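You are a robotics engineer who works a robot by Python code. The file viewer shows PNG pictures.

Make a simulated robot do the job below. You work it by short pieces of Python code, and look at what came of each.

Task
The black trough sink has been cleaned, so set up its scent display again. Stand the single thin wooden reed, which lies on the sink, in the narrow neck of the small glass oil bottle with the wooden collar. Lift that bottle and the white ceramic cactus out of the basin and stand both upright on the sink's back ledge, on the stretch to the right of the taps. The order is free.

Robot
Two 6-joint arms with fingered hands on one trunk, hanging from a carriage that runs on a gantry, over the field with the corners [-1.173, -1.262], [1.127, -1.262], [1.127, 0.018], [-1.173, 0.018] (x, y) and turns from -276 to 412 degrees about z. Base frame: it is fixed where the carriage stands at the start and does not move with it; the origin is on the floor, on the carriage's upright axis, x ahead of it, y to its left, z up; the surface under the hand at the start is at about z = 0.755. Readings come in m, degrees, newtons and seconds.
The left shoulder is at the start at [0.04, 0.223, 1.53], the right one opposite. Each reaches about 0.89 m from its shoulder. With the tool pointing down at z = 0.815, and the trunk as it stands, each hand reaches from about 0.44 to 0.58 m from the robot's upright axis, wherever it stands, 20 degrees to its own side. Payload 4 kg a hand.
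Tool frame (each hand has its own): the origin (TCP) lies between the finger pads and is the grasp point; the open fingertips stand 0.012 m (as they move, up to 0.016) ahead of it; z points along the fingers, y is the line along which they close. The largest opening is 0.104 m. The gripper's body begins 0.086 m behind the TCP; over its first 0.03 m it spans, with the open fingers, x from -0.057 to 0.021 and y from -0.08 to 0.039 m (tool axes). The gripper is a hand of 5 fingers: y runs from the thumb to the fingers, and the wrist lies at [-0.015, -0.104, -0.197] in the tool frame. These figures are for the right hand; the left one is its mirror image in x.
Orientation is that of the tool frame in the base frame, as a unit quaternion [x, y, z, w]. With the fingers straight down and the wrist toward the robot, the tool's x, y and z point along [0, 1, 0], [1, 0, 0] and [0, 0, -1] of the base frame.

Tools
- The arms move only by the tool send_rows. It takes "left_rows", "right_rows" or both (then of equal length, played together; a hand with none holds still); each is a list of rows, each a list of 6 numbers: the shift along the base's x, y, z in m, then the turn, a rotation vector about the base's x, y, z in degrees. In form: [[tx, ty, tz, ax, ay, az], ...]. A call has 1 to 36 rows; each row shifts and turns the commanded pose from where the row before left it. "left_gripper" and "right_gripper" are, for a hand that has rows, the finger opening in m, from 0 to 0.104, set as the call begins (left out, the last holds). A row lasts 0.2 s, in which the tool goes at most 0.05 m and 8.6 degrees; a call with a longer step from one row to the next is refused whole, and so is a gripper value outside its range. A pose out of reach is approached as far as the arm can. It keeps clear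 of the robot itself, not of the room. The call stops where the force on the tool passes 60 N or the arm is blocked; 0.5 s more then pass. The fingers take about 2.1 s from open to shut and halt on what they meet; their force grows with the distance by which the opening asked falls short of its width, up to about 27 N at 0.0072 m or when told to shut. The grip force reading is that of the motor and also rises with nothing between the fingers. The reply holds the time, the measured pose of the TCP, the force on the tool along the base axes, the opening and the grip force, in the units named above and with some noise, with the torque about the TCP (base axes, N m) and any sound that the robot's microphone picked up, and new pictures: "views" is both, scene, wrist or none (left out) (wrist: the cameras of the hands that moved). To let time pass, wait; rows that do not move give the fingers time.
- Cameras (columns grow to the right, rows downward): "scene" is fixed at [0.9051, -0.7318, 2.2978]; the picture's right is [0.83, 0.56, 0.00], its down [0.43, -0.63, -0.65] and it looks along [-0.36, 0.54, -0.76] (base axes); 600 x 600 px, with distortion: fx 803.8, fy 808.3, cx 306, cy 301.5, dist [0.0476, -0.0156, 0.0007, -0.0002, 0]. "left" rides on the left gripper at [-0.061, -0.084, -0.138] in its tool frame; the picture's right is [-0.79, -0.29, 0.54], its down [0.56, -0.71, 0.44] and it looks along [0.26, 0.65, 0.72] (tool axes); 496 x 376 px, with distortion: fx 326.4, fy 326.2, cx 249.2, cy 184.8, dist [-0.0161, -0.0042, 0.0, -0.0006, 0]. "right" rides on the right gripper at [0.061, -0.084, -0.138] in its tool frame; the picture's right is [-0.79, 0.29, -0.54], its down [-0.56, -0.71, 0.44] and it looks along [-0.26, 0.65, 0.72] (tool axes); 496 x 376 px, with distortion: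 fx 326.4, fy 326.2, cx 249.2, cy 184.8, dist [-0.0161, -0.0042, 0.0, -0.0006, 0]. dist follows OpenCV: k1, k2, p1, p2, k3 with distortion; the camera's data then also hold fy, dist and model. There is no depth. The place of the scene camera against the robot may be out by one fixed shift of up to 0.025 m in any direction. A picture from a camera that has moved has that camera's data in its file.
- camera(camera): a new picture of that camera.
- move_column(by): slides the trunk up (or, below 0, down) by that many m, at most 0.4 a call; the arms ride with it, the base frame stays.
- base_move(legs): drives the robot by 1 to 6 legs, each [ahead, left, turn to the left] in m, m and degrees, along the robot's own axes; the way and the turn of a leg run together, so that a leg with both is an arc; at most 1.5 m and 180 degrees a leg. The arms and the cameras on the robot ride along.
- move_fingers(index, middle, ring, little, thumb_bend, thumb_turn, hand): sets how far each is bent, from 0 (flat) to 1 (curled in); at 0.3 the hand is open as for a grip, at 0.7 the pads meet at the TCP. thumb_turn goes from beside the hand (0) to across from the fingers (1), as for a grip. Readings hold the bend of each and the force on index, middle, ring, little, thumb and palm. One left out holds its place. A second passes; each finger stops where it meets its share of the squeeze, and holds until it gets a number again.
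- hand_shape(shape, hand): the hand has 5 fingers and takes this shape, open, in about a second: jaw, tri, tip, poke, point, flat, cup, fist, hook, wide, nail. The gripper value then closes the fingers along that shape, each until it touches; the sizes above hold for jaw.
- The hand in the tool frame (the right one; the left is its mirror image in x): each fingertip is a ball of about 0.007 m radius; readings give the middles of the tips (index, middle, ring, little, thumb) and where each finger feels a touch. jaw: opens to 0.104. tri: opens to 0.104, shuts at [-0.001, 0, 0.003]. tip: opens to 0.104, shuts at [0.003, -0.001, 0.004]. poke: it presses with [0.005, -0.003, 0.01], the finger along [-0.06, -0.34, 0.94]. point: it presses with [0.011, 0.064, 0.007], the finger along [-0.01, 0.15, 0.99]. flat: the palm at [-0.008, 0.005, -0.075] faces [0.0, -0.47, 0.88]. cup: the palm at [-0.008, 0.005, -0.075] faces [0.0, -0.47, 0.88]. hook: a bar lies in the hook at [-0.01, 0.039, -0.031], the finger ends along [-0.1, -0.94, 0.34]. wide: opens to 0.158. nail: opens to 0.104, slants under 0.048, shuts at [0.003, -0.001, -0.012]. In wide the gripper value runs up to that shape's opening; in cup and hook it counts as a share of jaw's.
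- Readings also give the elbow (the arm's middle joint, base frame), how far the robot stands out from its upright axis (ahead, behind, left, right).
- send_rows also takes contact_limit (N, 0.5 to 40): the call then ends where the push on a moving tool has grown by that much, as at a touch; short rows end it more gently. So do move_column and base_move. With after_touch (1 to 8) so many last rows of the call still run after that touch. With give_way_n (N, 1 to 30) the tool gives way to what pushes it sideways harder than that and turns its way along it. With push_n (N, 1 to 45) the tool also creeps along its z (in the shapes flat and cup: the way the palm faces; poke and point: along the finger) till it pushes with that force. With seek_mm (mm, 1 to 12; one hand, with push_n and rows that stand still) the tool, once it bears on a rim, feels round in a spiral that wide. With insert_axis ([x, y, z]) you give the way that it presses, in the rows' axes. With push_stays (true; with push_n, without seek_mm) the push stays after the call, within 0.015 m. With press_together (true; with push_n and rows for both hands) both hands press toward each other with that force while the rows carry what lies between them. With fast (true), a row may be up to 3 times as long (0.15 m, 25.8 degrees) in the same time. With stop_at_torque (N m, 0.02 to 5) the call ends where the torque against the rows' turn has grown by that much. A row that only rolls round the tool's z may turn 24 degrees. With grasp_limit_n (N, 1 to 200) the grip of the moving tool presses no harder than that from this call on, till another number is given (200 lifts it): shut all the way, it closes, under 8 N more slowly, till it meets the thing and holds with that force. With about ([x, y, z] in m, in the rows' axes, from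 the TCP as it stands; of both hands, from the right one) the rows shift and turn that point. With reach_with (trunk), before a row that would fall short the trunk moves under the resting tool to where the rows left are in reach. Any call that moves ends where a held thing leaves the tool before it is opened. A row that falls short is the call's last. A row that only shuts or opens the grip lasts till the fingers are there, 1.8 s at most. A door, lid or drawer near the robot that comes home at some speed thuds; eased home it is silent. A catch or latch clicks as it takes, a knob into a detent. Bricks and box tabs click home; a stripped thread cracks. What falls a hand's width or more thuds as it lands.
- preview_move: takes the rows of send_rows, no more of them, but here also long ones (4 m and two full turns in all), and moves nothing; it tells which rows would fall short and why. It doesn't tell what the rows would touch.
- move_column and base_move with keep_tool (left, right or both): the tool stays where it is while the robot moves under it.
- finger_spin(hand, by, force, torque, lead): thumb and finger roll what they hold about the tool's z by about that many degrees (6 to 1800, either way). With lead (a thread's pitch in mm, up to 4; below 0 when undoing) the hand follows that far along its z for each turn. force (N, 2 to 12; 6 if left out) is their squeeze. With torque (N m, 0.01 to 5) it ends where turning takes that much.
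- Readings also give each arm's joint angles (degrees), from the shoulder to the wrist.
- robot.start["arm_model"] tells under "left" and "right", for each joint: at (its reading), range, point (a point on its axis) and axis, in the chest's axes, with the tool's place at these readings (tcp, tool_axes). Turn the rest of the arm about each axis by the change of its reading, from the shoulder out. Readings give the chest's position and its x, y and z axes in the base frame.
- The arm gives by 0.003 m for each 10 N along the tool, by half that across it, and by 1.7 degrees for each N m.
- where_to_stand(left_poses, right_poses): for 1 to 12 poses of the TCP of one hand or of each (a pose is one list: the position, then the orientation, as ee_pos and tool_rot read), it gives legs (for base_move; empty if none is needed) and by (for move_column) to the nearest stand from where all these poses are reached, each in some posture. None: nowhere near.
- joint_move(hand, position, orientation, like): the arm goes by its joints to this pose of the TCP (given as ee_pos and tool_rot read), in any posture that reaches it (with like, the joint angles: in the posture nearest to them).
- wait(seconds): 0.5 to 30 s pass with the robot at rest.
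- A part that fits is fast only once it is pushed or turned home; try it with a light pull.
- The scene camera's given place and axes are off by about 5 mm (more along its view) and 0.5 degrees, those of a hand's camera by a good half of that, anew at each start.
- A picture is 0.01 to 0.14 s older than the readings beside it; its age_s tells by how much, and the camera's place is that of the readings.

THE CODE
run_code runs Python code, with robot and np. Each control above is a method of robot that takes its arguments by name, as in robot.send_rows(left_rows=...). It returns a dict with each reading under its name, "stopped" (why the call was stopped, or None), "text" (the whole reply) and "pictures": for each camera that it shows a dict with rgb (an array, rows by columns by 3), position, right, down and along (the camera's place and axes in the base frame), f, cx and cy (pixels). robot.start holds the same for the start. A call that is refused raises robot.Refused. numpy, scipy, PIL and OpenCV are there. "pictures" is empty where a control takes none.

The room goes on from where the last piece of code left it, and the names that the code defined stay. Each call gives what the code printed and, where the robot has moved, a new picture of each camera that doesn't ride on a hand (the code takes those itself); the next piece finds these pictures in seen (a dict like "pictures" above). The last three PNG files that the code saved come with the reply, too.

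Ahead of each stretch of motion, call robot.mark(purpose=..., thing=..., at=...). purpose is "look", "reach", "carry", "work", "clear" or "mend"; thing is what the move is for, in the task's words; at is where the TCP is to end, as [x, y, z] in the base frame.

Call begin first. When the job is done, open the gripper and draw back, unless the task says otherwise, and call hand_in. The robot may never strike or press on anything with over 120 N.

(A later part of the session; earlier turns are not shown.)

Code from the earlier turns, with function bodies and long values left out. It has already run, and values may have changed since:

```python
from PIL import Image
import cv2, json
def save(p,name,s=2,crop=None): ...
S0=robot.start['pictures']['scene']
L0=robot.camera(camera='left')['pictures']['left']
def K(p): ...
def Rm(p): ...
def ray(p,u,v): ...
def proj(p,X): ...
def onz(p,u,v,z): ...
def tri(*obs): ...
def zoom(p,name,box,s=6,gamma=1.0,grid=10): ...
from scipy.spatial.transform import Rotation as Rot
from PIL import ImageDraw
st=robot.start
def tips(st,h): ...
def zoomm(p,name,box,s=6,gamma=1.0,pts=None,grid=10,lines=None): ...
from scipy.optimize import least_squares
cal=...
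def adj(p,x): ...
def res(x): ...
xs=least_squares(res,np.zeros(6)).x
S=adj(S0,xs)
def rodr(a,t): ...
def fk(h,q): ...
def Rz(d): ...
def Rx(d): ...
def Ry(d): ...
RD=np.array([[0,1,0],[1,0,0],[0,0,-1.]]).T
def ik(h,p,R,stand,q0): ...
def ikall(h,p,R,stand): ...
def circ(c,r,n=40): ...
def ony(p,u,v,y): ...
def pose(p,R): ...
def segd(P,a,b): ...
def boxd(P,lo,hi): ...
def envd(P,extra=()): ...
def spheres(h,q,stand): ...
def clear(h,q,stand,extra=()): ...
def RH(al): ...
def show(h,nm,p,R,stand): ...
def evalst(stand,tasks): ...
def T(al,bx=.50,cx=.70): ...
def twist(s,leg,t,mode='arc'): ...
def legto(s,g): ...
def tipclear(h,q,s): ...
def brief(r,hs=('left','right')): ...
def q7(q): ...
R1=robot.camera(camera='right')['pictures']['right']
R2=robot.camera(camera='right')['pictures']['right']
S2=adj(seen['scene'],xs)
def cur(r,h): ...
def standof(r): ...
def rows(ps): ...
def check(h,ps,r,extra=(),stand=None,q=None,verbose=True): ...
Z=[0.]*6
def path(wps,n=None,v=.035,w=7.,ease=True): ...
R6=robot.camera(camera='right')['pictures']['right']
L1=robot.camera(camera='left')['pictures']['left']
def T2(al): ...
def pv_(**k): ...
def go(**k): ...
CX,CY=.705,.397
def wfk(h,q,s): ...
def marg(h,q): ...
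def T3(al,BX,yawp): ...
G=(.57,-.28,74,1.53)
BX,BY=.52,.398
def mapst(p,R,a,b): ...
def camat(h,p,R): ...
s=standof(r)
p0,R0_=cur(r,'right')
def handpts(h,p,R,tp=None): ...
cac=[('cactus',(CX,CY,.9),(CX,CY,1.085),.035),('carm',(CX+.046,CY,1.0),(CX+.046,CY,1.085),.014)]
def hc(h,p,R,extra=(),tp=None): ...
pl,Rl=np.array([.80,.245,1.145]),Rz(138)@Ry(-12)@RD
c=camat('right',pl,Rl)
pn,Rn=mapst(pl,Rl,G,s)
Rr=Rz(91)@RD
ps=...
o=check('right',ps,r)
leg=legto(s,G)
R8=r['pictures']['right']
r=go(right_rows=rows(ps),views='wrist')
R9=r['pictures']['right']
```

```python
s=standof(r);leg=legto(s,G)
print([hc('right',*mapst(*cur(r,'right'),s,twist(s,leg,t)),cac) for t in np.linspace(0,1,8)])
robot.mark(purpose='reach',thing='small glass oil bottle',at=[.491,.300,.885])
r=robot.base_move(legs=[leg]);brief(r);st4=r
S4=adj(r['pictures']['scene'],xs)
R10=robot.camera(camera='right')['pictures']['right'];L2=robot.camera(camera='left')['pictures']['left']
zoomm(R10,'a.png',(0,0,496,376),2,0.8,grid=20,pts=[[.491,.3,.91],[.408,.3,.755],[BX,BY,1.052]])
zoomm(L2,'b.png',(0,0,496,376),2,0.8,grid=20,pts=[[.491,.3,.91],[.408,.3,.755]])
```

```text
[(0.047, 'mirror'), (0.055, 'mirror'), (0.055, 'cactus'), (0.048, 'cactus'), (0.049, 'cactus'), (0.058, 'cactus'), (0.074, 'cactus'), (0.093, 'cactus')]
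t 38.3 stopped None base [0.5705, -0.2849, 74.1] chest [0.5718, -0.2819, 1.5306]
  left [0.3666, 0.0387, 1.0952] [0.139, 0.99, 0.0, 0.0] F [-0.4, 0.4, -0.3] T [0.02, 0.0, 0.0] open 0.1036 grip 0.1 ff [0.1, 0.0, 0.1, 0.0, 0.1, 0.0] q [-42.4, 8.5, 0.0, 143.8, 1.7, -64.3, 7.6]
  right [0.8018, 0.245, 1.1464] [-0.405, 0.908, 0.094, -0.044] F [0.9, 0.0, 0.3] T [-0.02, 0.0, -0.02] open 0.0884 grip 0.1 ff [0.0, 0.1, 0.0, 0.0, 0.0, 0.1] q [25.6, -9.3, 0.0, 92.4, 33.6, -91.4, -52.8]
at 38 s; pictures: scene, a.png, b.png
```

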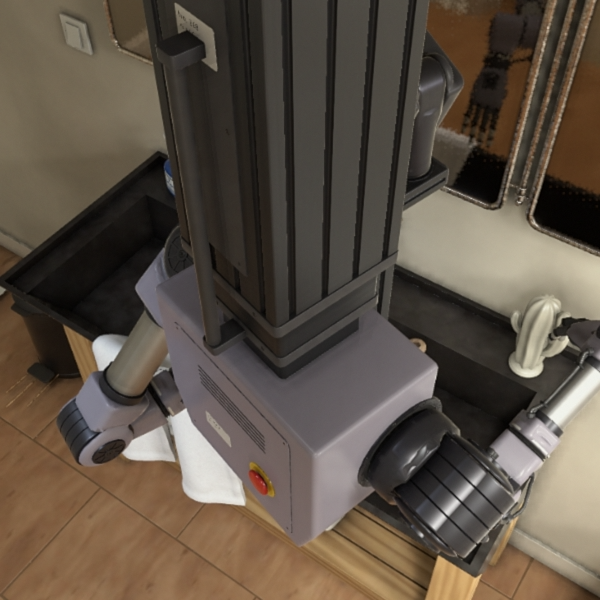

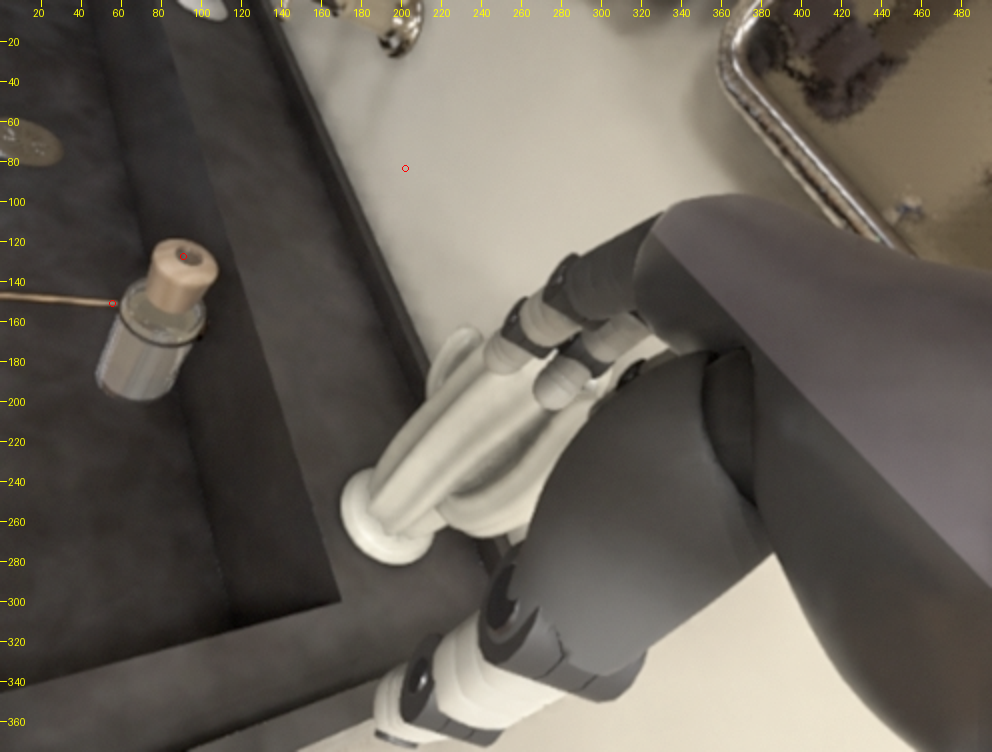

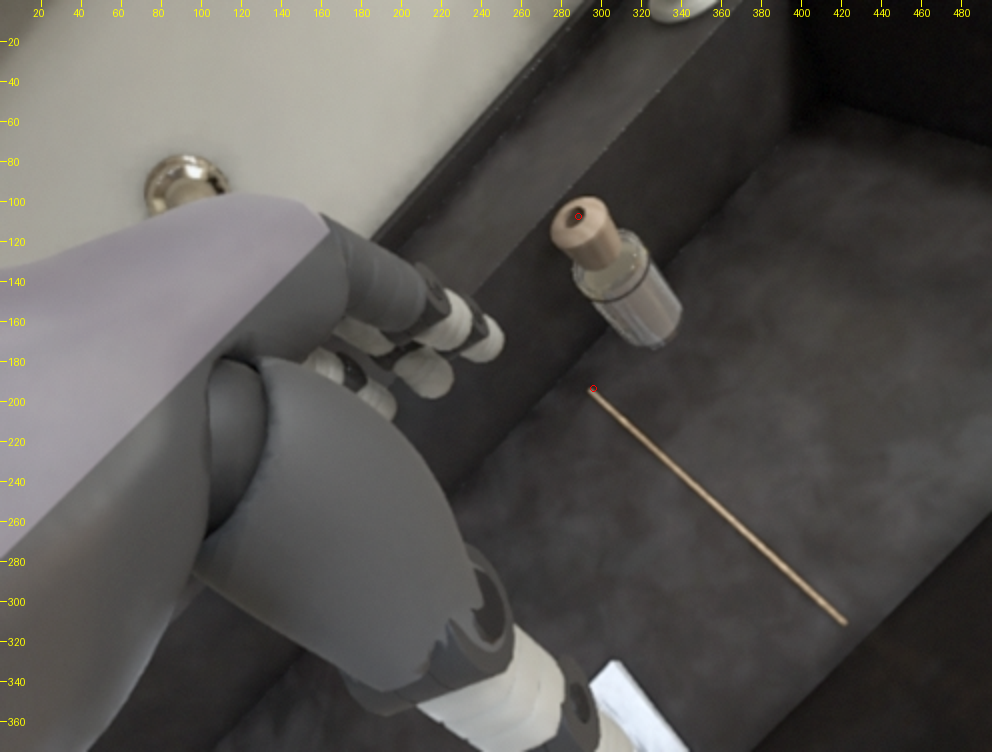

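```python
def sheet(items,name,half=14,s=10,cols=4,gamma=.8):
    W=2*half*s;n=len(items);rws=(n+cols-1)//cols
    out=Image.new('RGB',(cols*(W+6),rws*(W+6)))
    for i,(lab,p,u,v) in enumerate(items):
        a=((p['rgb']/255.)**gamma*255).astype(np.uint8)
        M=np.array([[1/s,0,u-half+.5/s],[0,1/s,v-half+.5/s]])
        im=Image.fromarray(cv2.warpAffine(a,M,(W,W),flags=cv2.INTER_CUBIC|cv2.WARP_INVERSE_MAP));d=ImageDraw.Draw(im)
        c=W/2
        for a_,b_ in((-14,-5),(5,14)):
            d.line([c+a_,c,c+b_,c],fill=(255,0,0));d.line([c,c+a_,c,c+b_],fill=(255,0,0))
        d.text((3,3),'%s %.1f %.1f'%(lab,u,v),fill=(255,255,0));out.paste(im,((i%cols)*(W+6),(i//cols)*(W+6)))
    out.save(name)
V=dict(S=S2,L0=L0,L1=L1,L2=L2,R1=R1,R2=R2,R6=R6,R9=R9,R10=R10)
OBS=[('H','S',415.8,344.3),('H','L0',263.2,152.2),('H','L1',397.5,23),('H','L2',287.3,107.3),('H','R1',240.2,31),('H','R6',48.8,63.8),('H','R9',81.5,234),('H','R10',93.5,127),
('Rf','S',378.3,368.7),('Rf','L0',329.7,234.9),('Rf','L1',376,130),('Rf','L2',293.5,193.5),('Rf','R1',163.3,70.2),('Rf','R9',53,235.3),
('Rn','S',316,451.7),('Rn','L0',493.5,135),('Rn','L2',422.5,311.5),('Rn','R1',139.2,187.8),
('K','S',536,392),('K','L0',208,84.5),('K','R1',339,85),('K','R10',169.5,299.5),
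('D','S',294.3,346.5),('D','L0',451,353),('D','L1',298.5,227),('D','R1',34.5,40),('D','R9',22.5,131.5)]
sheet([(f+' '+v,V[v],a,b) for f,v,a,b in OBS[:14]],'a.png',half=12,s=11,cols=4)
sheet([(f+' '+v,V[v],a,b) for f,v,a,b in OBS[14:22]],'b.png',half=12,s=11,cols=4,gamma=.55)
sheet([(f+' '+v,V[v],a,b) for f,v,a,b in OBS[22:]],'c.png',half=36,s=5,cols=3)
```

```text
at 38 s; pictures: a.png, b.png, c.png
```

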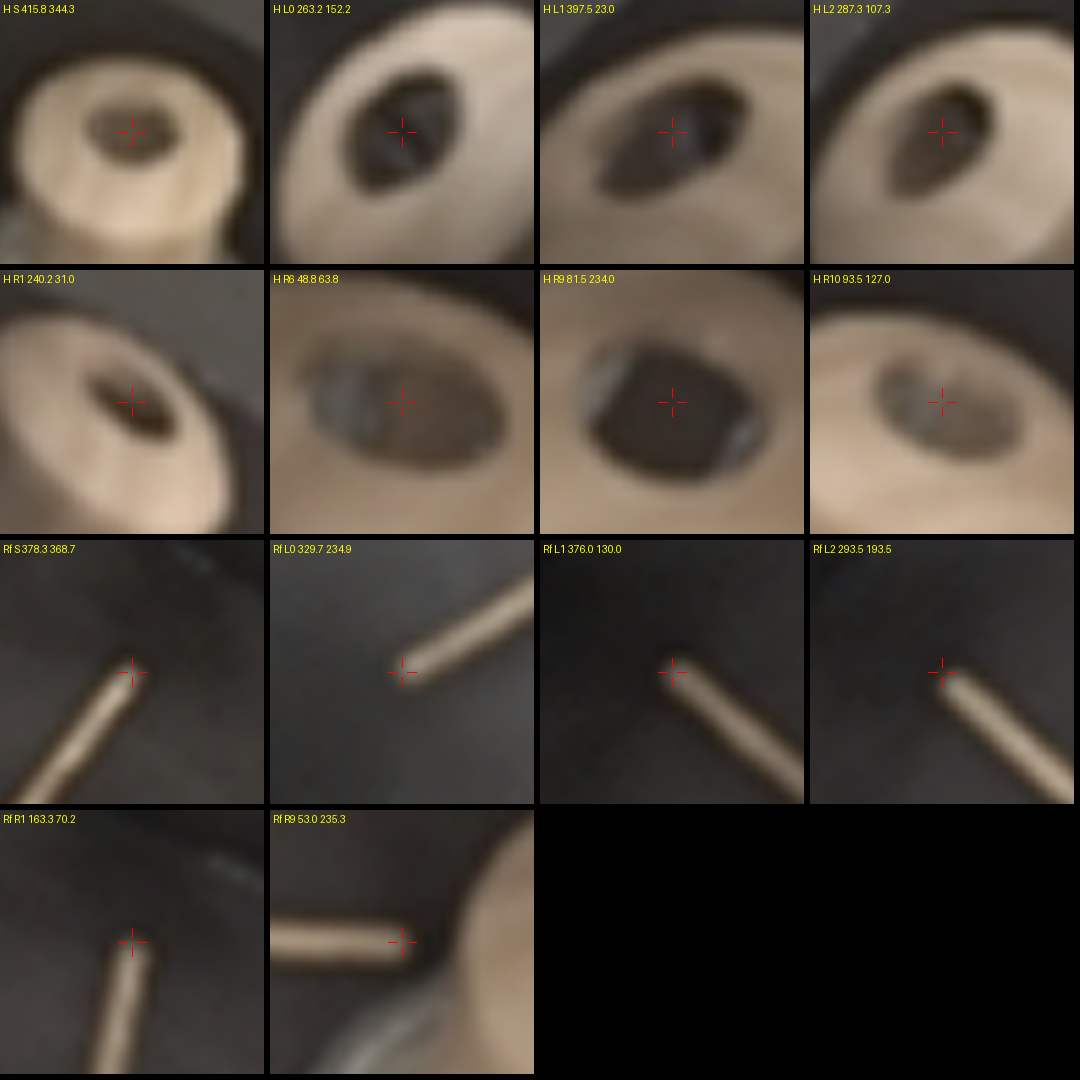

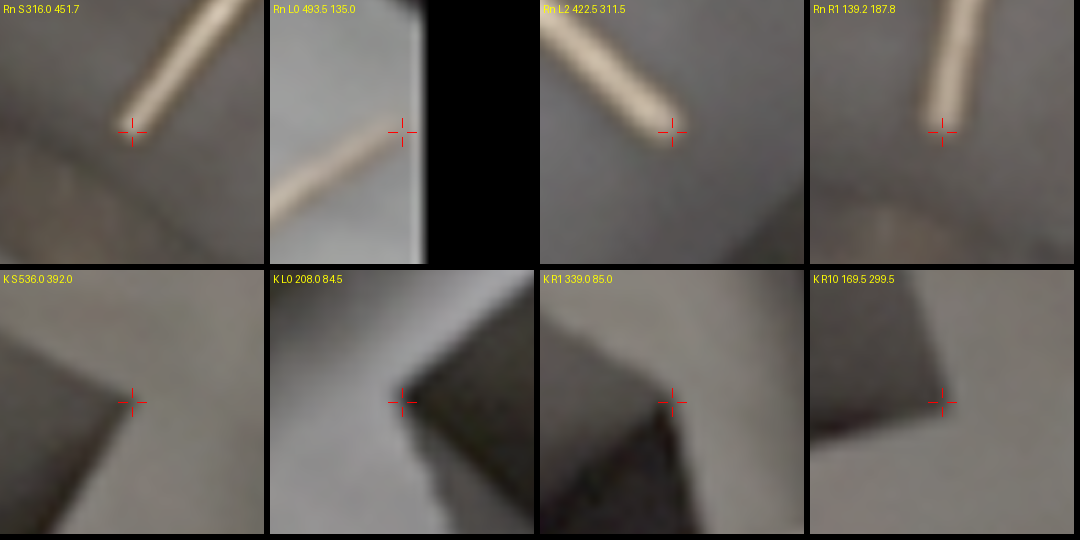

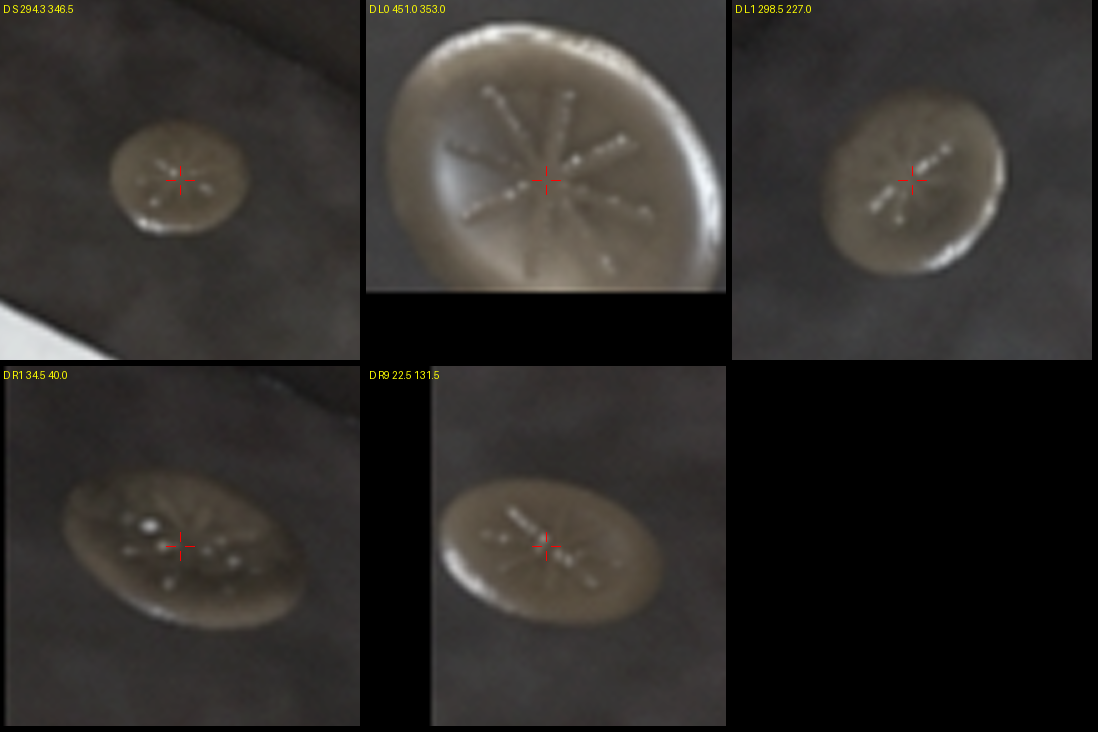

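```python
OBS=[('H','S',415.8,344.5),('H','L0',263.2,152.1),('H','L1',397.5,23.5),('H','L2',287.2,108),('H','R1',240.0,31.2),('H','R6',48.8,63.9),('H','R9',81.7,234.5),('H','R10',94,127.4),
('Rf','S',378.4,368.5),('Rf','L0',329.7,234.9),('Rf','L1',375.8,129.8),('Rf','L2',293.8,194),('Rf','R1',163.3,70.4),('Rf','R9',53.4,235.5),
('Rn','S',315.8,451.9),('Rn','L0',493.5,134.6),('Rn','L2',422.7,311.5),('Rn','R1',139.2,187.8),
('K','S',536.3,392),('K','L0',207.7,84.2),('K','R1',339,84.7),('K','R10',170.3,300.2),
('D','S',294.3,346.7),('D','L0',450.5,352.5),('D','L1',298.5,227),('D','R1',35,40.8),('D','R9',23.2,132.5),
('A','S',103.3,256.5),('A','R2',196,243),('Sm','S',94.5,290.5),('Sm','R2',114,253)]
V['S']=S0
def adjc(p,x):
    Q=Rm(p).T;q=dict(p);q['position']=np.array(p['position'])+Q@x[:3];Q2=Q@Rot.from_rotvec(x[3:6]).as_matrix()
    q['right'],q['down'],q['along']=Q2[:,0],Q2[:,1],Q2[:,2];return q
def bundle(OBS,V):
    FN=sorted(set(o[0] for o in OBS));VN=[k for k in V if k!='S']
    X0=np.array([tri(*[((S if v=='S' else V[v]),a,b) for f,v,a,b in OBS if f==n])[0] for n in FN])
    def cams(x):
        out={'S':adj(S0,x[:6])}
        for i,k in enumerate(VN):
            d=x[6:12] if k[0]=='L' else x[12:18]
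            out[k]=adjc(V[k],d+x[18+3*len(FN)+6*i:][:6])
        return out
    def f(x):
        cs=cams(x);X=x[18:18+3*len(FN)].reshape(-1,3)
        r_=[(proj(cs[v],X[FN.index(n)])[0]-[a,b])/(.4 if n not in('A','Sm','D') else .8) for n,v,a,b in OBS]
        r_+=[(proj(cs['S'],P)[0]-np.array(uv))/.6 for P,uv in cal]
        r_+=[x[:3]/.014,x[3:6]/.006,x[6:9]/.002,x[9:12]/.004,x[12:15]/.002,x[15:18]/.004,(x[18+3*len(FN):].reshape(-1,6)/([.0005]*3+[.0012]*3)).ravel()]
        return np.concatenate(r_)
    sol=least_squares(f,np.r_[xs,np.zeros(12),X0.ravel(),np.zeros(6*len(VN))],x_scale=.001)
    x=sol.x;cov=np.linalg.inv(sol.jac.T@sol.jac);sd=np.sqrt(np.diag(cov))
    print('rms',np.sqrt(np.mean(sol.fun[:2*len(OBS)]**2)));print('S',x[:6],'L',x[6:12],'R',x[12:18])
    for i,n in enumerate(FN): print(n,x[18+3*i:21+3*i],sd[18+3*i:21+3*i])
    return x,{n:x[18+3*i:21+3*i] for i,n in enumerate(FN)},cams(x)
xb,PT,CS=bundle(OBS,V)
def fix(p,k): return adj(p,xb[:6]) if k=='S' else adjc(p,xb[6:12] if k=='L' else xb[12:18])
H=PT['H']
def bl(H): return [circ(H,.0078),circ(H-[0,0,.008],.0215),circ(H-[0,0,.046],.017),circ(H-[0,0,.062],.031),circ([H[0],H[1],.754],.029)]
zoomm(CS['R10'],'a.png',(35,105,125,210),8,0.8,lines=bl(H))
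zoomm(CS['R1'],'b.png',(175,10,265,110),8,0.8,lines=bl(H))
zoomm(CS['R6'],'c.png',(0,40,90,160),8,0.8,lines=bl(H))
```

```text
rms 0.43259416453166194
S [-0.0074  0.0006  0.0112  0.0065  0.0022  0.0051] L [ 0.0013 -0.0003  0.0007 -0.0002  0.0025 -0.003 ] R [ 0.      0.0013 -0.0026  0.0038 -0.0022  0.0012]
A [-0.2079  0.0682  0.975 ] [0.0044 0.0036 0.0081]
D [0.2027 0.242  0.7528] [0.0009 0.001  0.0023]
H [0.49   0.2992 0.9112] [0.0007 0.0007 0.0014]
K [0.7557 0.344  0.8948] [0.0009 0.0012 0.0017]
Rf [0.4067 0.2989 0.7578] [0.0007 0.0008 0.0019]
Rn [0.4082 0.0302 0.7564] [0.0007 0.0007 0.0017]
Sm [-0.2051  0.0188  0.9065] [0.0026 0.0016 0.0056]
at 38 s; pictures: a.png, b.png, c.png
```

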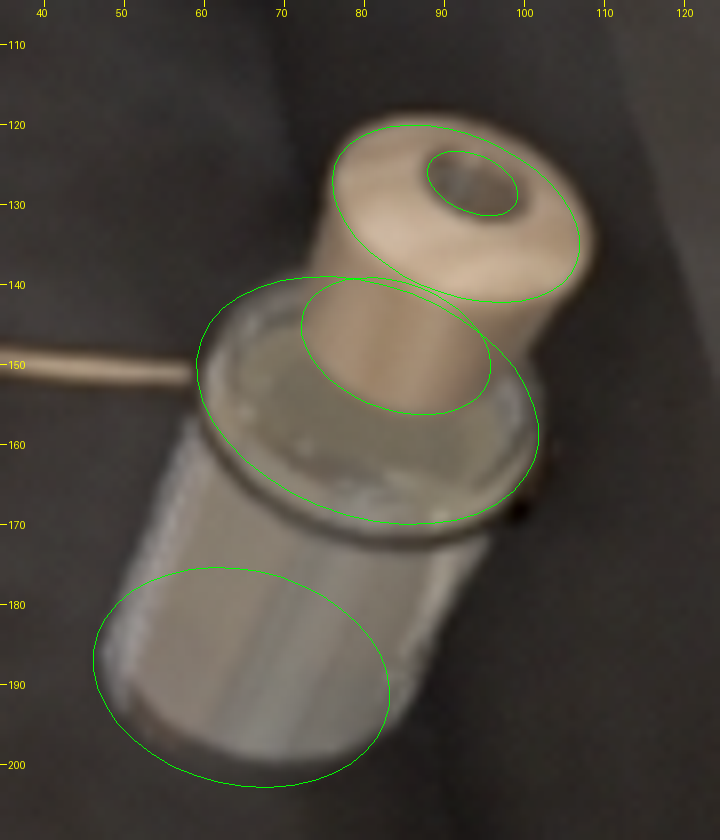

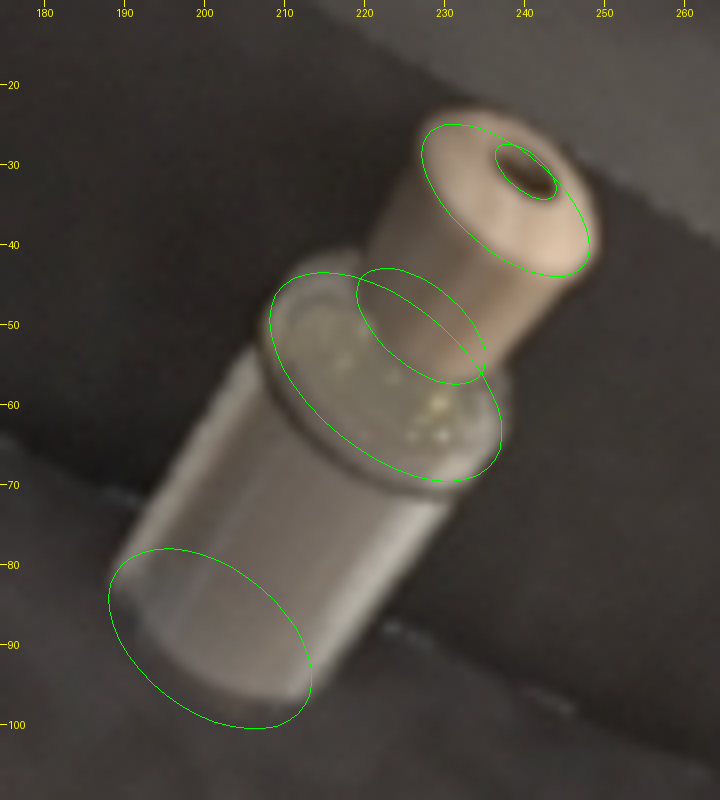

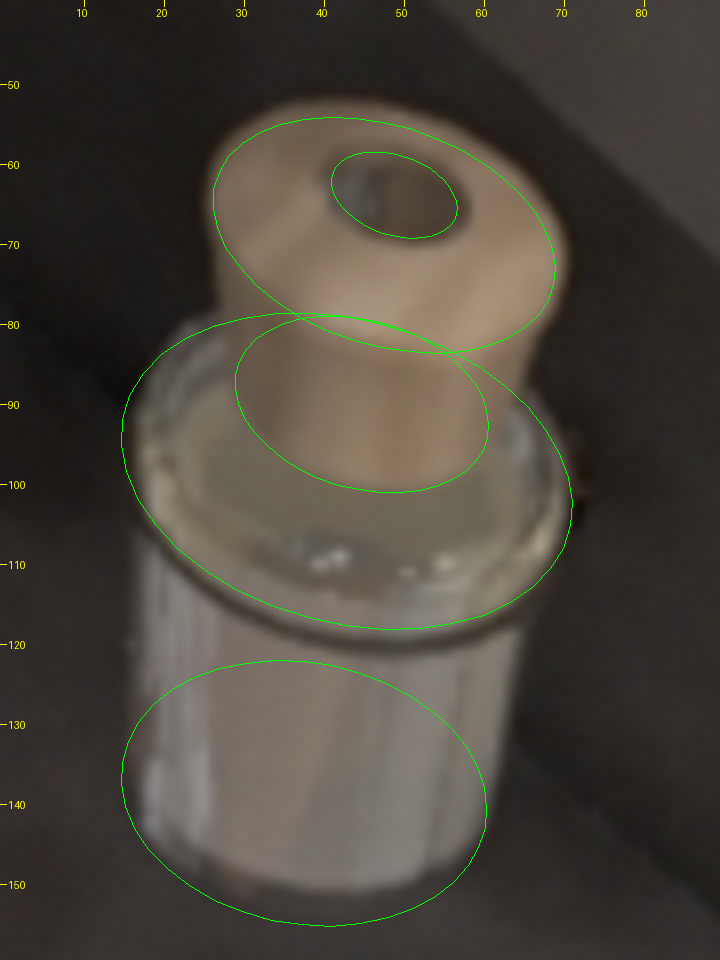

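```python
robot.mark(purpose='reach',thing='small glass oil bottle',at=[.490,.299,.888])
r=robot.hand_shape(shape='tri',hand='left');brief(r,['left']);print(r['left_fingertips'],r['left_bend'])
Rb=Rz(22)@RD
ps=path([cur(r,'left'),((.465,.235,1.0),Rz(36)@RD),((H[0],H[1],.945),Rb),((H[0],H[1],.888),Rb)],v=.032)
o=check('left',ps,r,cac);print([a[2] for a in o]);print(pv_(left_rows=rows(ps)))
print(ps[-1][0]+np.array(r['left_fingertips'])@Rb.T)
C_,rr=spheres('left',o[-1][0],standof(r));print({k:round(float((v-rr).min()),3) for k,v in envd(C_).items()})
```

```text
t 39.2 stopped None base [0.5709, -0.285, 74.1] chest [0.5721, -0.282, 1.5306]
  left [0.367, 0.0386, 1.0952] [0.14, 0.99, 0.0, 0.0] F [1.0, 0.2, 1.2] T [0.01, -0.05, 0.02] open 0.1037 grip 0.1 ff [0.1, 0.1, 0.0, 0.0, 0.0, 0.1] q [-42.4, 8.5, 0.0, 143.8, 1.7, -64.3, 7.6]
[[-0.0107, 0.0573, 0.003], [0.0093, 0.0587, 0.0038], [0.0259, -0.0078, -0.0493], [0.0429, -0.0107, -0.0574], [-0.0004, -0.0589, 0.002]] [0.3, 0.3, 0.92, 0.93, 0.3, 0.98]
left n 15 maxstep 0.029 5.2 err 0.0 marg [ 24.  18.   0. 122.  43. 101.] dq 11.0 clear (0.049, 'ledge', 12) end [ 24.   6.  51.  42. -58. -71.]
[(0.231, 'towel', 11), (0.232, 'towel', 11), (0.233, 'spout', 12), (0.221, 'spout', 12), (0.208, 'tapR', 12), (0.186, 'tapR', 12), (0.167, 'tapR', 12), (0.15, 'tapR', 12), (0.136, 'tapR', 12), (0.127, 'tapR', 12), (0.115, 'tapR', 10), (0.098, 'tapR', 8), (0.077, 'tapR', 7), (0.063, 'tapR', 7), (0.056, 'tapR', 7), (0.049, 'ledge', 12)]
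every row is in reach
[[0.5471 0.3107 0.885 ]
 [0.5409 0.3298 0.8842]
 [0.4731 0.3203 0.9373]
 [0.464  0.3349 0.9454]
 [0.4355 0.2767 0.886 ]]
{'wall': 0.118, 'mirror': 0.136, 'ledge': 0.049, 'rside': 0.236, 'lside': 0.707, 'front': 0.238, 'towel': 0.215, 'spout': 0.123, 'tapR': 0.054, 'tapL': 0.227, 'stuff': 0.229}
at 39 s; pictures: scene
```

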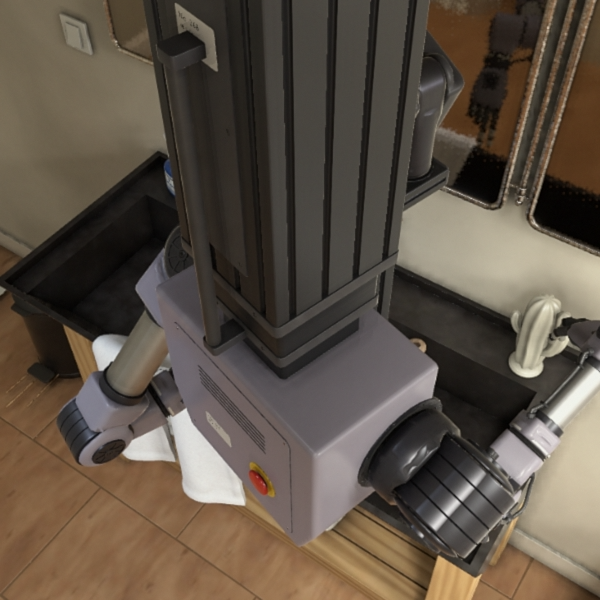

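```python
ps=path([cur(r,'left'),((.465,.235,1.0),Rz(36)@RD),((H[0],H[1],.945),Rb),((H[0],H[1],.906),Rb)],v=.03)
r=go(left_rows=rows(ps),left_gripper=.070,views='wrist');brief(r,['left']);print(r['left_fingertips'])
L3=fix(r['pictures']['left'],'L');R11=fix(robot.camera(camera='right')['pictures']['right'],'R')
zoomm(R11,'a.png',(20,20,200,210),5,0.8,pts=tips(r,'left'),lines=bl(H)[:2])
zoomm(L3,'b.png',(0,0,496,376),2,0.8,grid=20,pts=tips(r,'left'),lines=bl(H)[:2])
```

```text
t 42.6 stopped None base [0.5709, -0.285, 74.1] chest [0.5721, -0.282, 1.5307]
  left [0.4899, 0.301, 0.9049] [0.559, 0.829, 0.0, 0.001] F [-0.4, 0.9, 0.2] T [0.04, 0.01, 0.02] open 0.0689 grip 0.1 ff [0.1, 0.1, 0.1, 0.0, 0.0, 0.0] q [21.9, 6.2, 0.0, 57.4, 40.4, -61.1, -67.4]
[[-0.0089, 0.0421, 0.0042], [0.0106, 0.0423, 0.0042], [0.0262, -0.0071, -0.0552], [0.0419, -0.0105, -0.0627], [0.0002, -0.0435, 0.0024]]
at 43 s; pictures: scene, a.png, b.png
```

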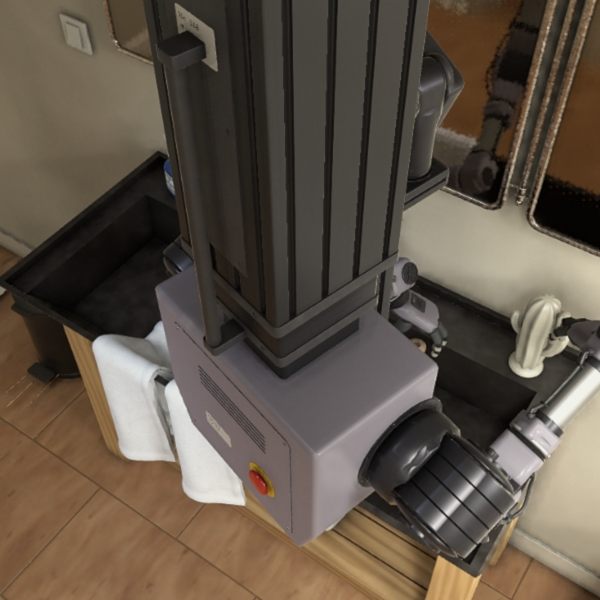

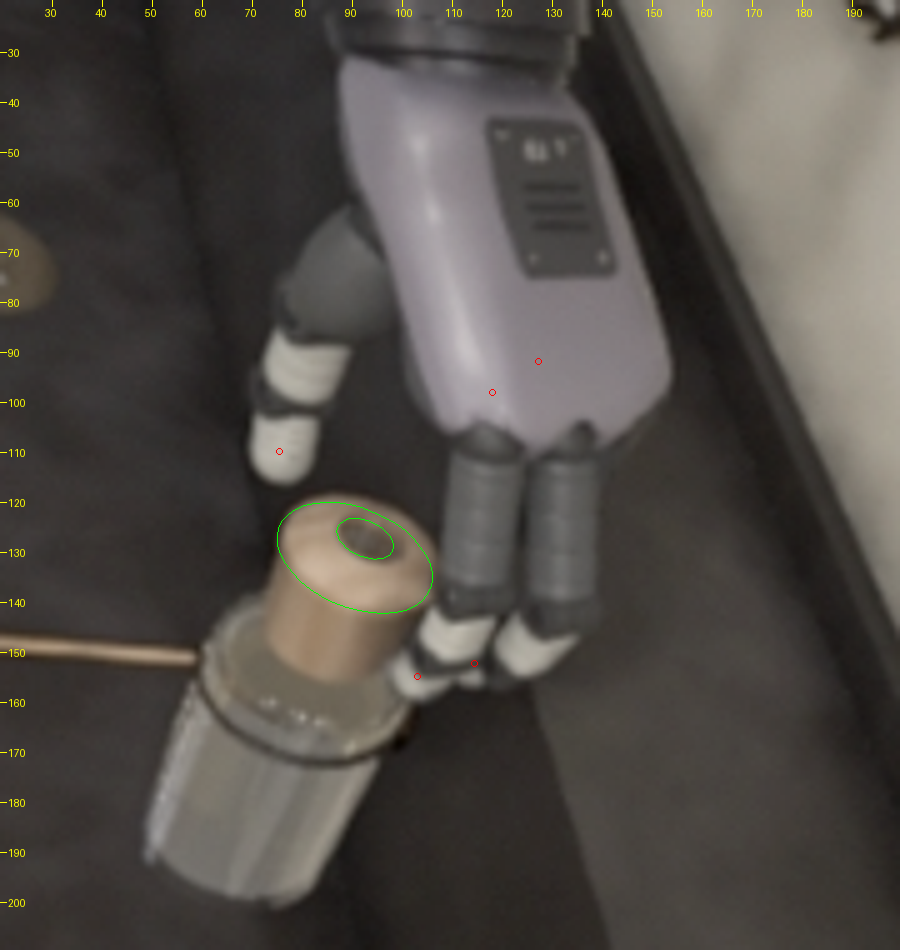

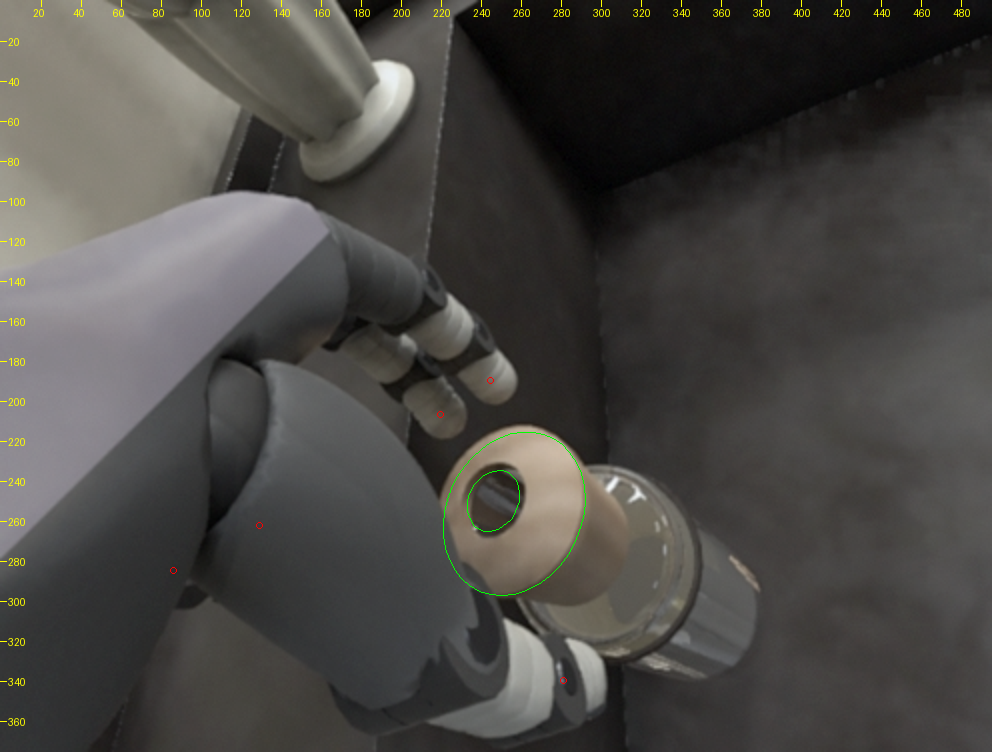

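```python
r=go(left_rows=[[0,0,-.006,0,0,0],[0,0,-.007,0,0,0],[0,0,-.004,0,0,0]],left_gripper=.058);brief(r,['left'])
assert max(r['left_finger forces'])<1
r=go(left_rows=[Z],left_gripper=.022,views='wrist');brief(r,['left']);print(r['left_fingertips'],[l for l in r['text'].split('\n') if 'touch' in l])
stB=r
L4=fix(r['pictures']['left'],'L');R12=fix(robot.camera(camera='right')['pictures']['right'],'R')
zoomm(R12,'a.png',(20,20,200,210),5,0.8,pts=tips(r,'left'),lines=bl(H)[:2])
zoomm(L4,'b.png',(0,0,496,376),2,0.8,grid=20,pts=tips(r,'left'),lines=bl(H)[:2])
```

```text
t 43.5 stopped None base [0.5709, -0.285, 74.1] chest [0.5721, -0.282, 1.5306]
  left [0.4898, 0.2994, 0.8885] [0.558, 0.83, 0.0, 0.001] F [0.2, 0.4, -0.1] T [-0.02, -0.01, -0.02] open 0.0578 grip 0.0 ff [0.1, 0.0, 0.1, 0.0, 0.1, 0.0] q [23.7, 6.1, 0.0, 51.5, 41.7, -58.1, -70.6]
t 45.8 stopped None base [0.5709, -0.285, 74.1] chest [0.5721, -0.2821, 1.5306]
  left [0.4899, 0.299, 0.8883] [0.558, 0.83, 0.0, 0.001] F [1.1, -0.5, -0.1] T [0.01, -0.02, -0.03] open 0.0275 grip 20.8 ff [10.9, 11.0, 0.0, 0.0, 20.6, 0.1] q [23.6, 6.1, 0.0, 51.6, 41.7, -58.1, -70.5]
[[-0.0068, 0.0224, 0.0038], [0.0101, 0.0207, 0.0046], [0.0262, -0.004, -0.066], [0.043, -0.0076, -0.0698], [0.0006, -0.0235, 0.0022]] ['left_touch: [[-0.0049, 0.0194, 0.0043], [0.0085, 0.0167, 0.0044], -, -, [0.0007, -0.0193, 0.0014]]']
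at 46 s; pictures: scene, a.png, b.png
```

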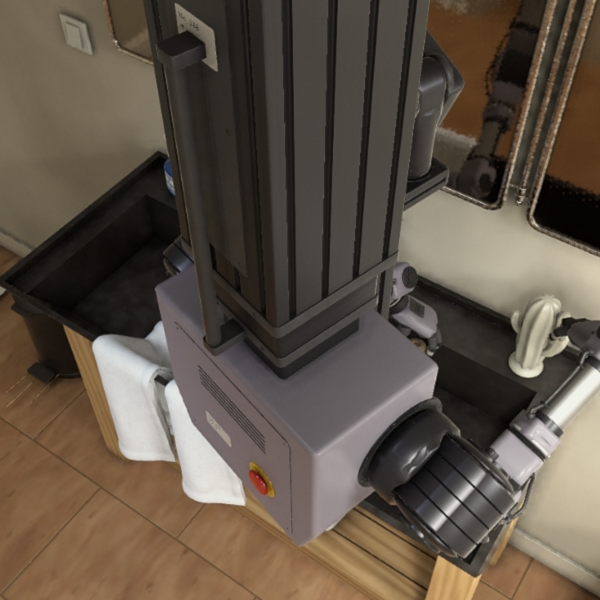

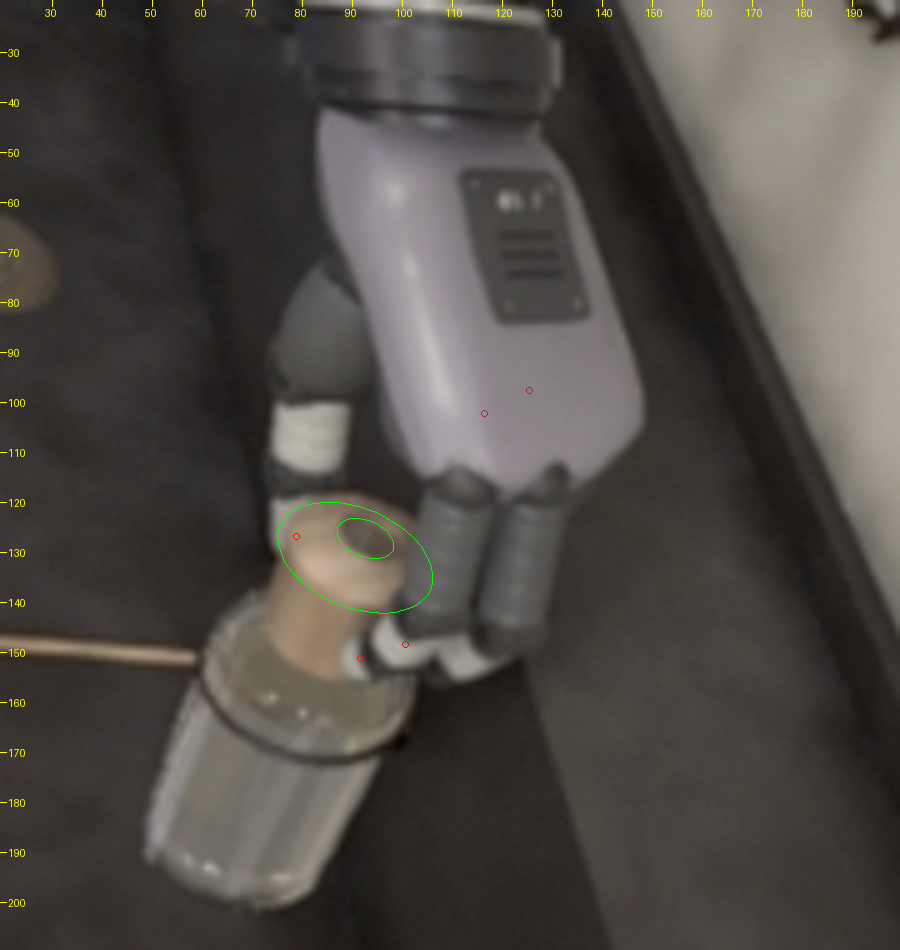

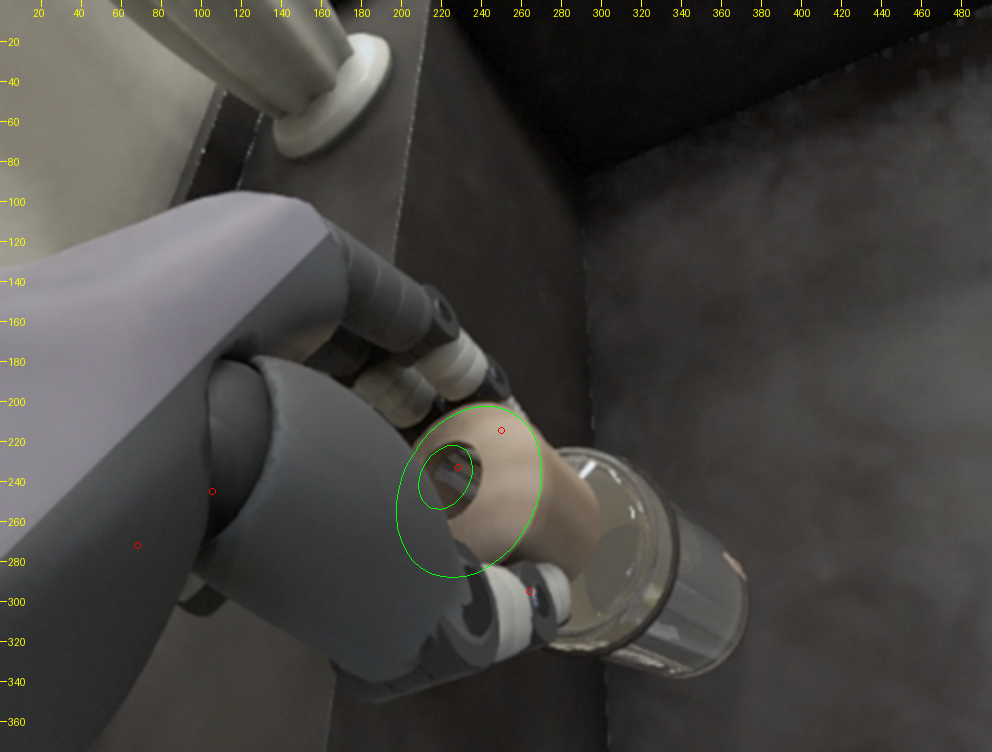

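```python
p0,R0_=cur(r,'left');Rq=Rz(86)@RD
BX,BY=.52,.398
ps=path([(p0,R0_),(p0+[0,-.004,.05],R0_),(p0+[.002,-.003,.145],Rz(42)@RD),((.503,.335,1.056),Rz(64)@RD),((BX,BY,1.042),Rq)],v=.025,w=6)
o=check('left',ps,r,cac)
print([tuple((p-[0,-.03,.1335])[1:].round(3).tolist()) for p,R in ps])
robot.mark(purpose='carry',thing='small glass oil bottle',at=[BX,BY,1.029])
r=go(left_rows=rows(ps),views='wrist');brief(r,['left']);print(r['left_fingertips'])
L5=fix(r['pictures']['left'],'L');R13=fix(robot.camera(camera='right')['pictures']['right'],'R')
p1,R1_=cur(r,'left');H1=p1+R1_@(R0_.T@(H-p0))
def bl(H): return [circ(H,.008),circ(H-[0,0,.007],.022),circ(H-[0,0,.046],.017),circ(H-[0,0,.066],.030),circ(H-[0,0,.152],.027)]
zoomm(R13,'a.png',(110,20,290,210),5,0.8,pts=tips(r,'left'),lines=bl(H1))
zoomm(L5,'b.png',(0,0,496,376),2,0.8,grid=20,pts=tips(r,'left'),lines=bl(H1))
```

```text
left n 16 maxstep 0.024 5.8 err 0.0 marg [ 78.   8.  49. 122.  42. 101.] dq 8.0 clear (0.043, 'wall', 12) end [ 27.  -6.  66. -16. -58.  17.]
[(0.329, 0.755), (0.328, 0.763), (0.326, 0.781), (0.325, 0.805), (0.325, 0.829), (0.325, 0.853), (0.325, 0.876), (0.326, 0.894), (0.328, 0.905), (0.336, 0.913), (0.348, 0.919), (0.361, 0.922), (0.375, 0.922), (0.39, 0.92), (0.407, 0.916), (0.421, 0.911), (0.428, 0.909)]
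t 49.5 stopped None base [0.5709, -0.285, 74.1] chest [0.5721, -0.2821, 1.5306]
  left [0.5202, 0.3987, 1.0442] [0.037, 0.999, 0.001, 0.0] F [-0.3, -0.5, -3.2] T [-0.02, -0.02, -0.02] open 0.0277 grip 22.4 ff [10.7, 11.5, 0.1, 0.0, 20.7, 0.0] q [27.2, -6.2, 0.0, 66.6, -15.7, -58.1, 16.8]
[[-0.0068, 0.0224, 0.0038], [0.0101, 0.0207, 0.0046], [0.0262, -0.004, -0.066], [0.0429, -0.0072, -0.071], [0.0006, -0.0235, 0.0022]]
at 49 s; pictures: scene, a.png, b.png
```

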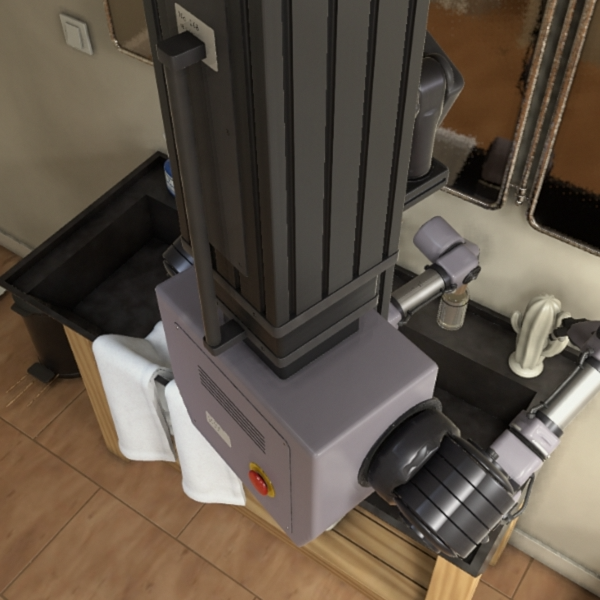

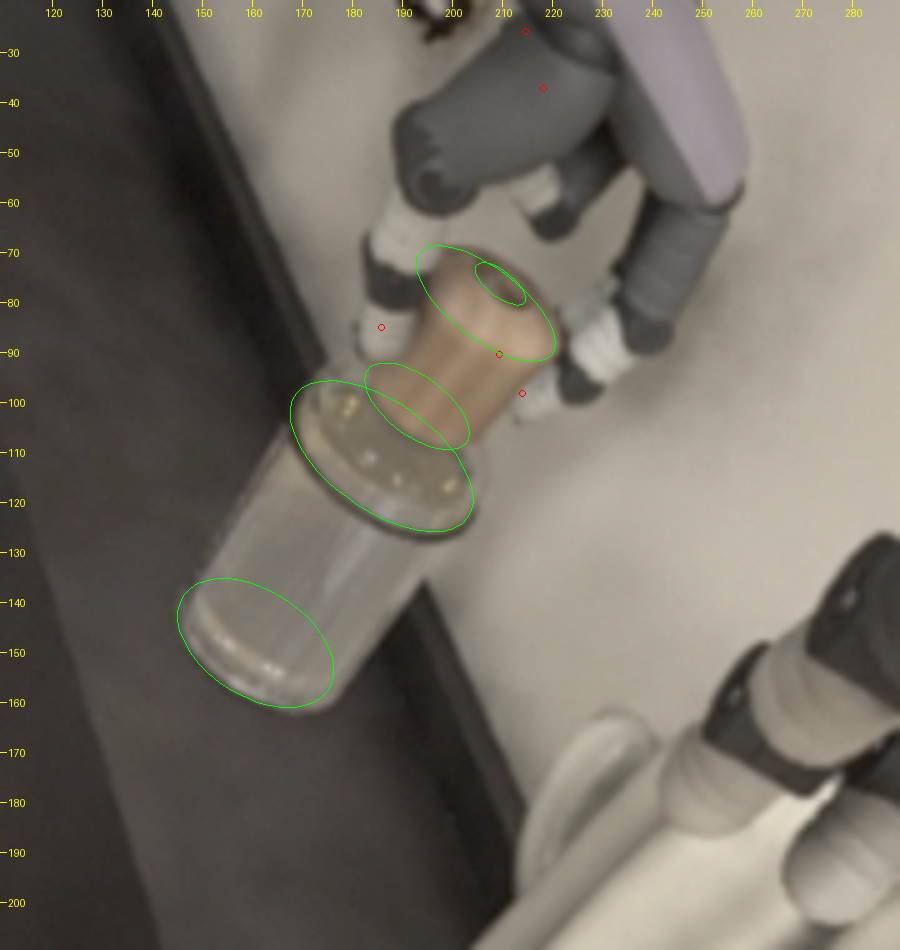

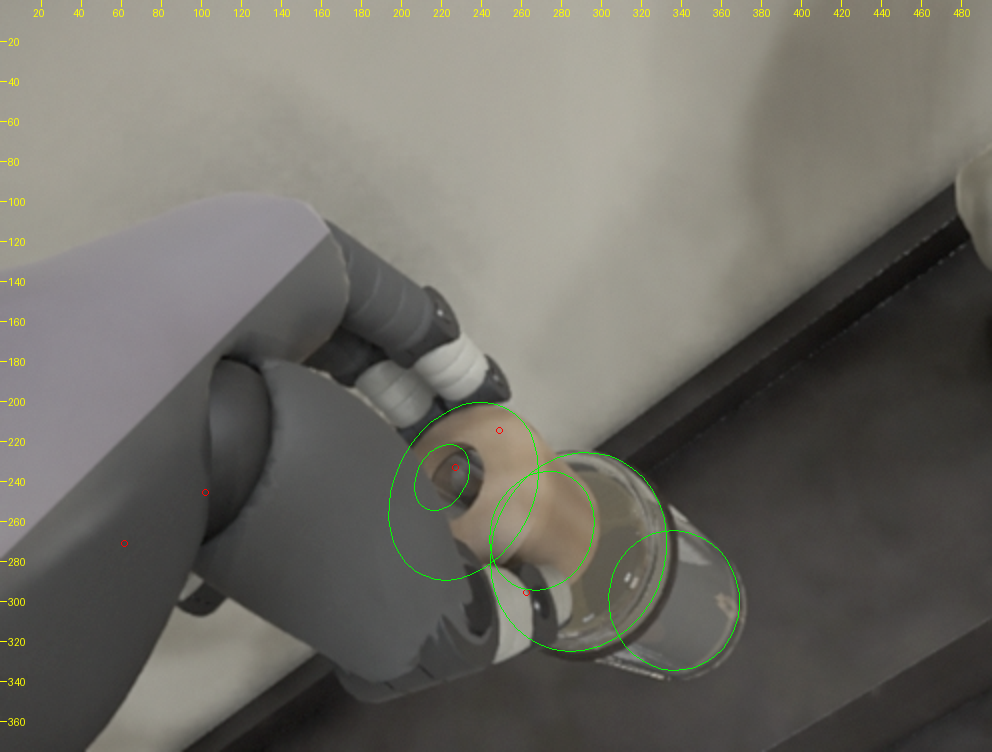

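```python
r=go(left_rows=[[0,0,-.003,0,0,0]]*2+[[0,0,-.002,0,0,0]]+[[0,0,-.0012,0,0,0]]*11,contact_limit=3.5,views='wrist');brief(r,['left'])
L6=fix(r['pictures']['left'],'L');R14=fix(robot.camera(camera='right')['pictures']['right'],'R')
p1,R1_=cur(r,'left');H1=p1+R1_@(R0_.T@(H-p0));print(H1)
zoomm(R14,'a.png',(110,20,290,210),5,0.8,pts=tips(r,'left'),lines=bl(H1))
```

```text
t 51.9 stopped stopped in row 10 (left hand): the force on the tool changed by as much as was asked; the commanded pose now lies on the row's line, as far along as the tool got base [0.5709, -0.285, 74.1] chest [0.5721, -0.2821, 1.5306]
  left [0.5191, 0.3995, 1.0298] [0.038, 0.999, 0.001, -0.001] F [-0.2, 1.1, -1.6] T [-0.03, -0.01, 0.02] open 0.0277 grip 22.1 ff [10.8, 11.7, 0.0, 0.0, 21.0, 0.0] q [27.0, -5.9, 0.0, 64.4, -15.8, -55.8, 17.4]
[0.5191 0.3996 1.0527]
at 52 s; pictures: scene, a.png
```

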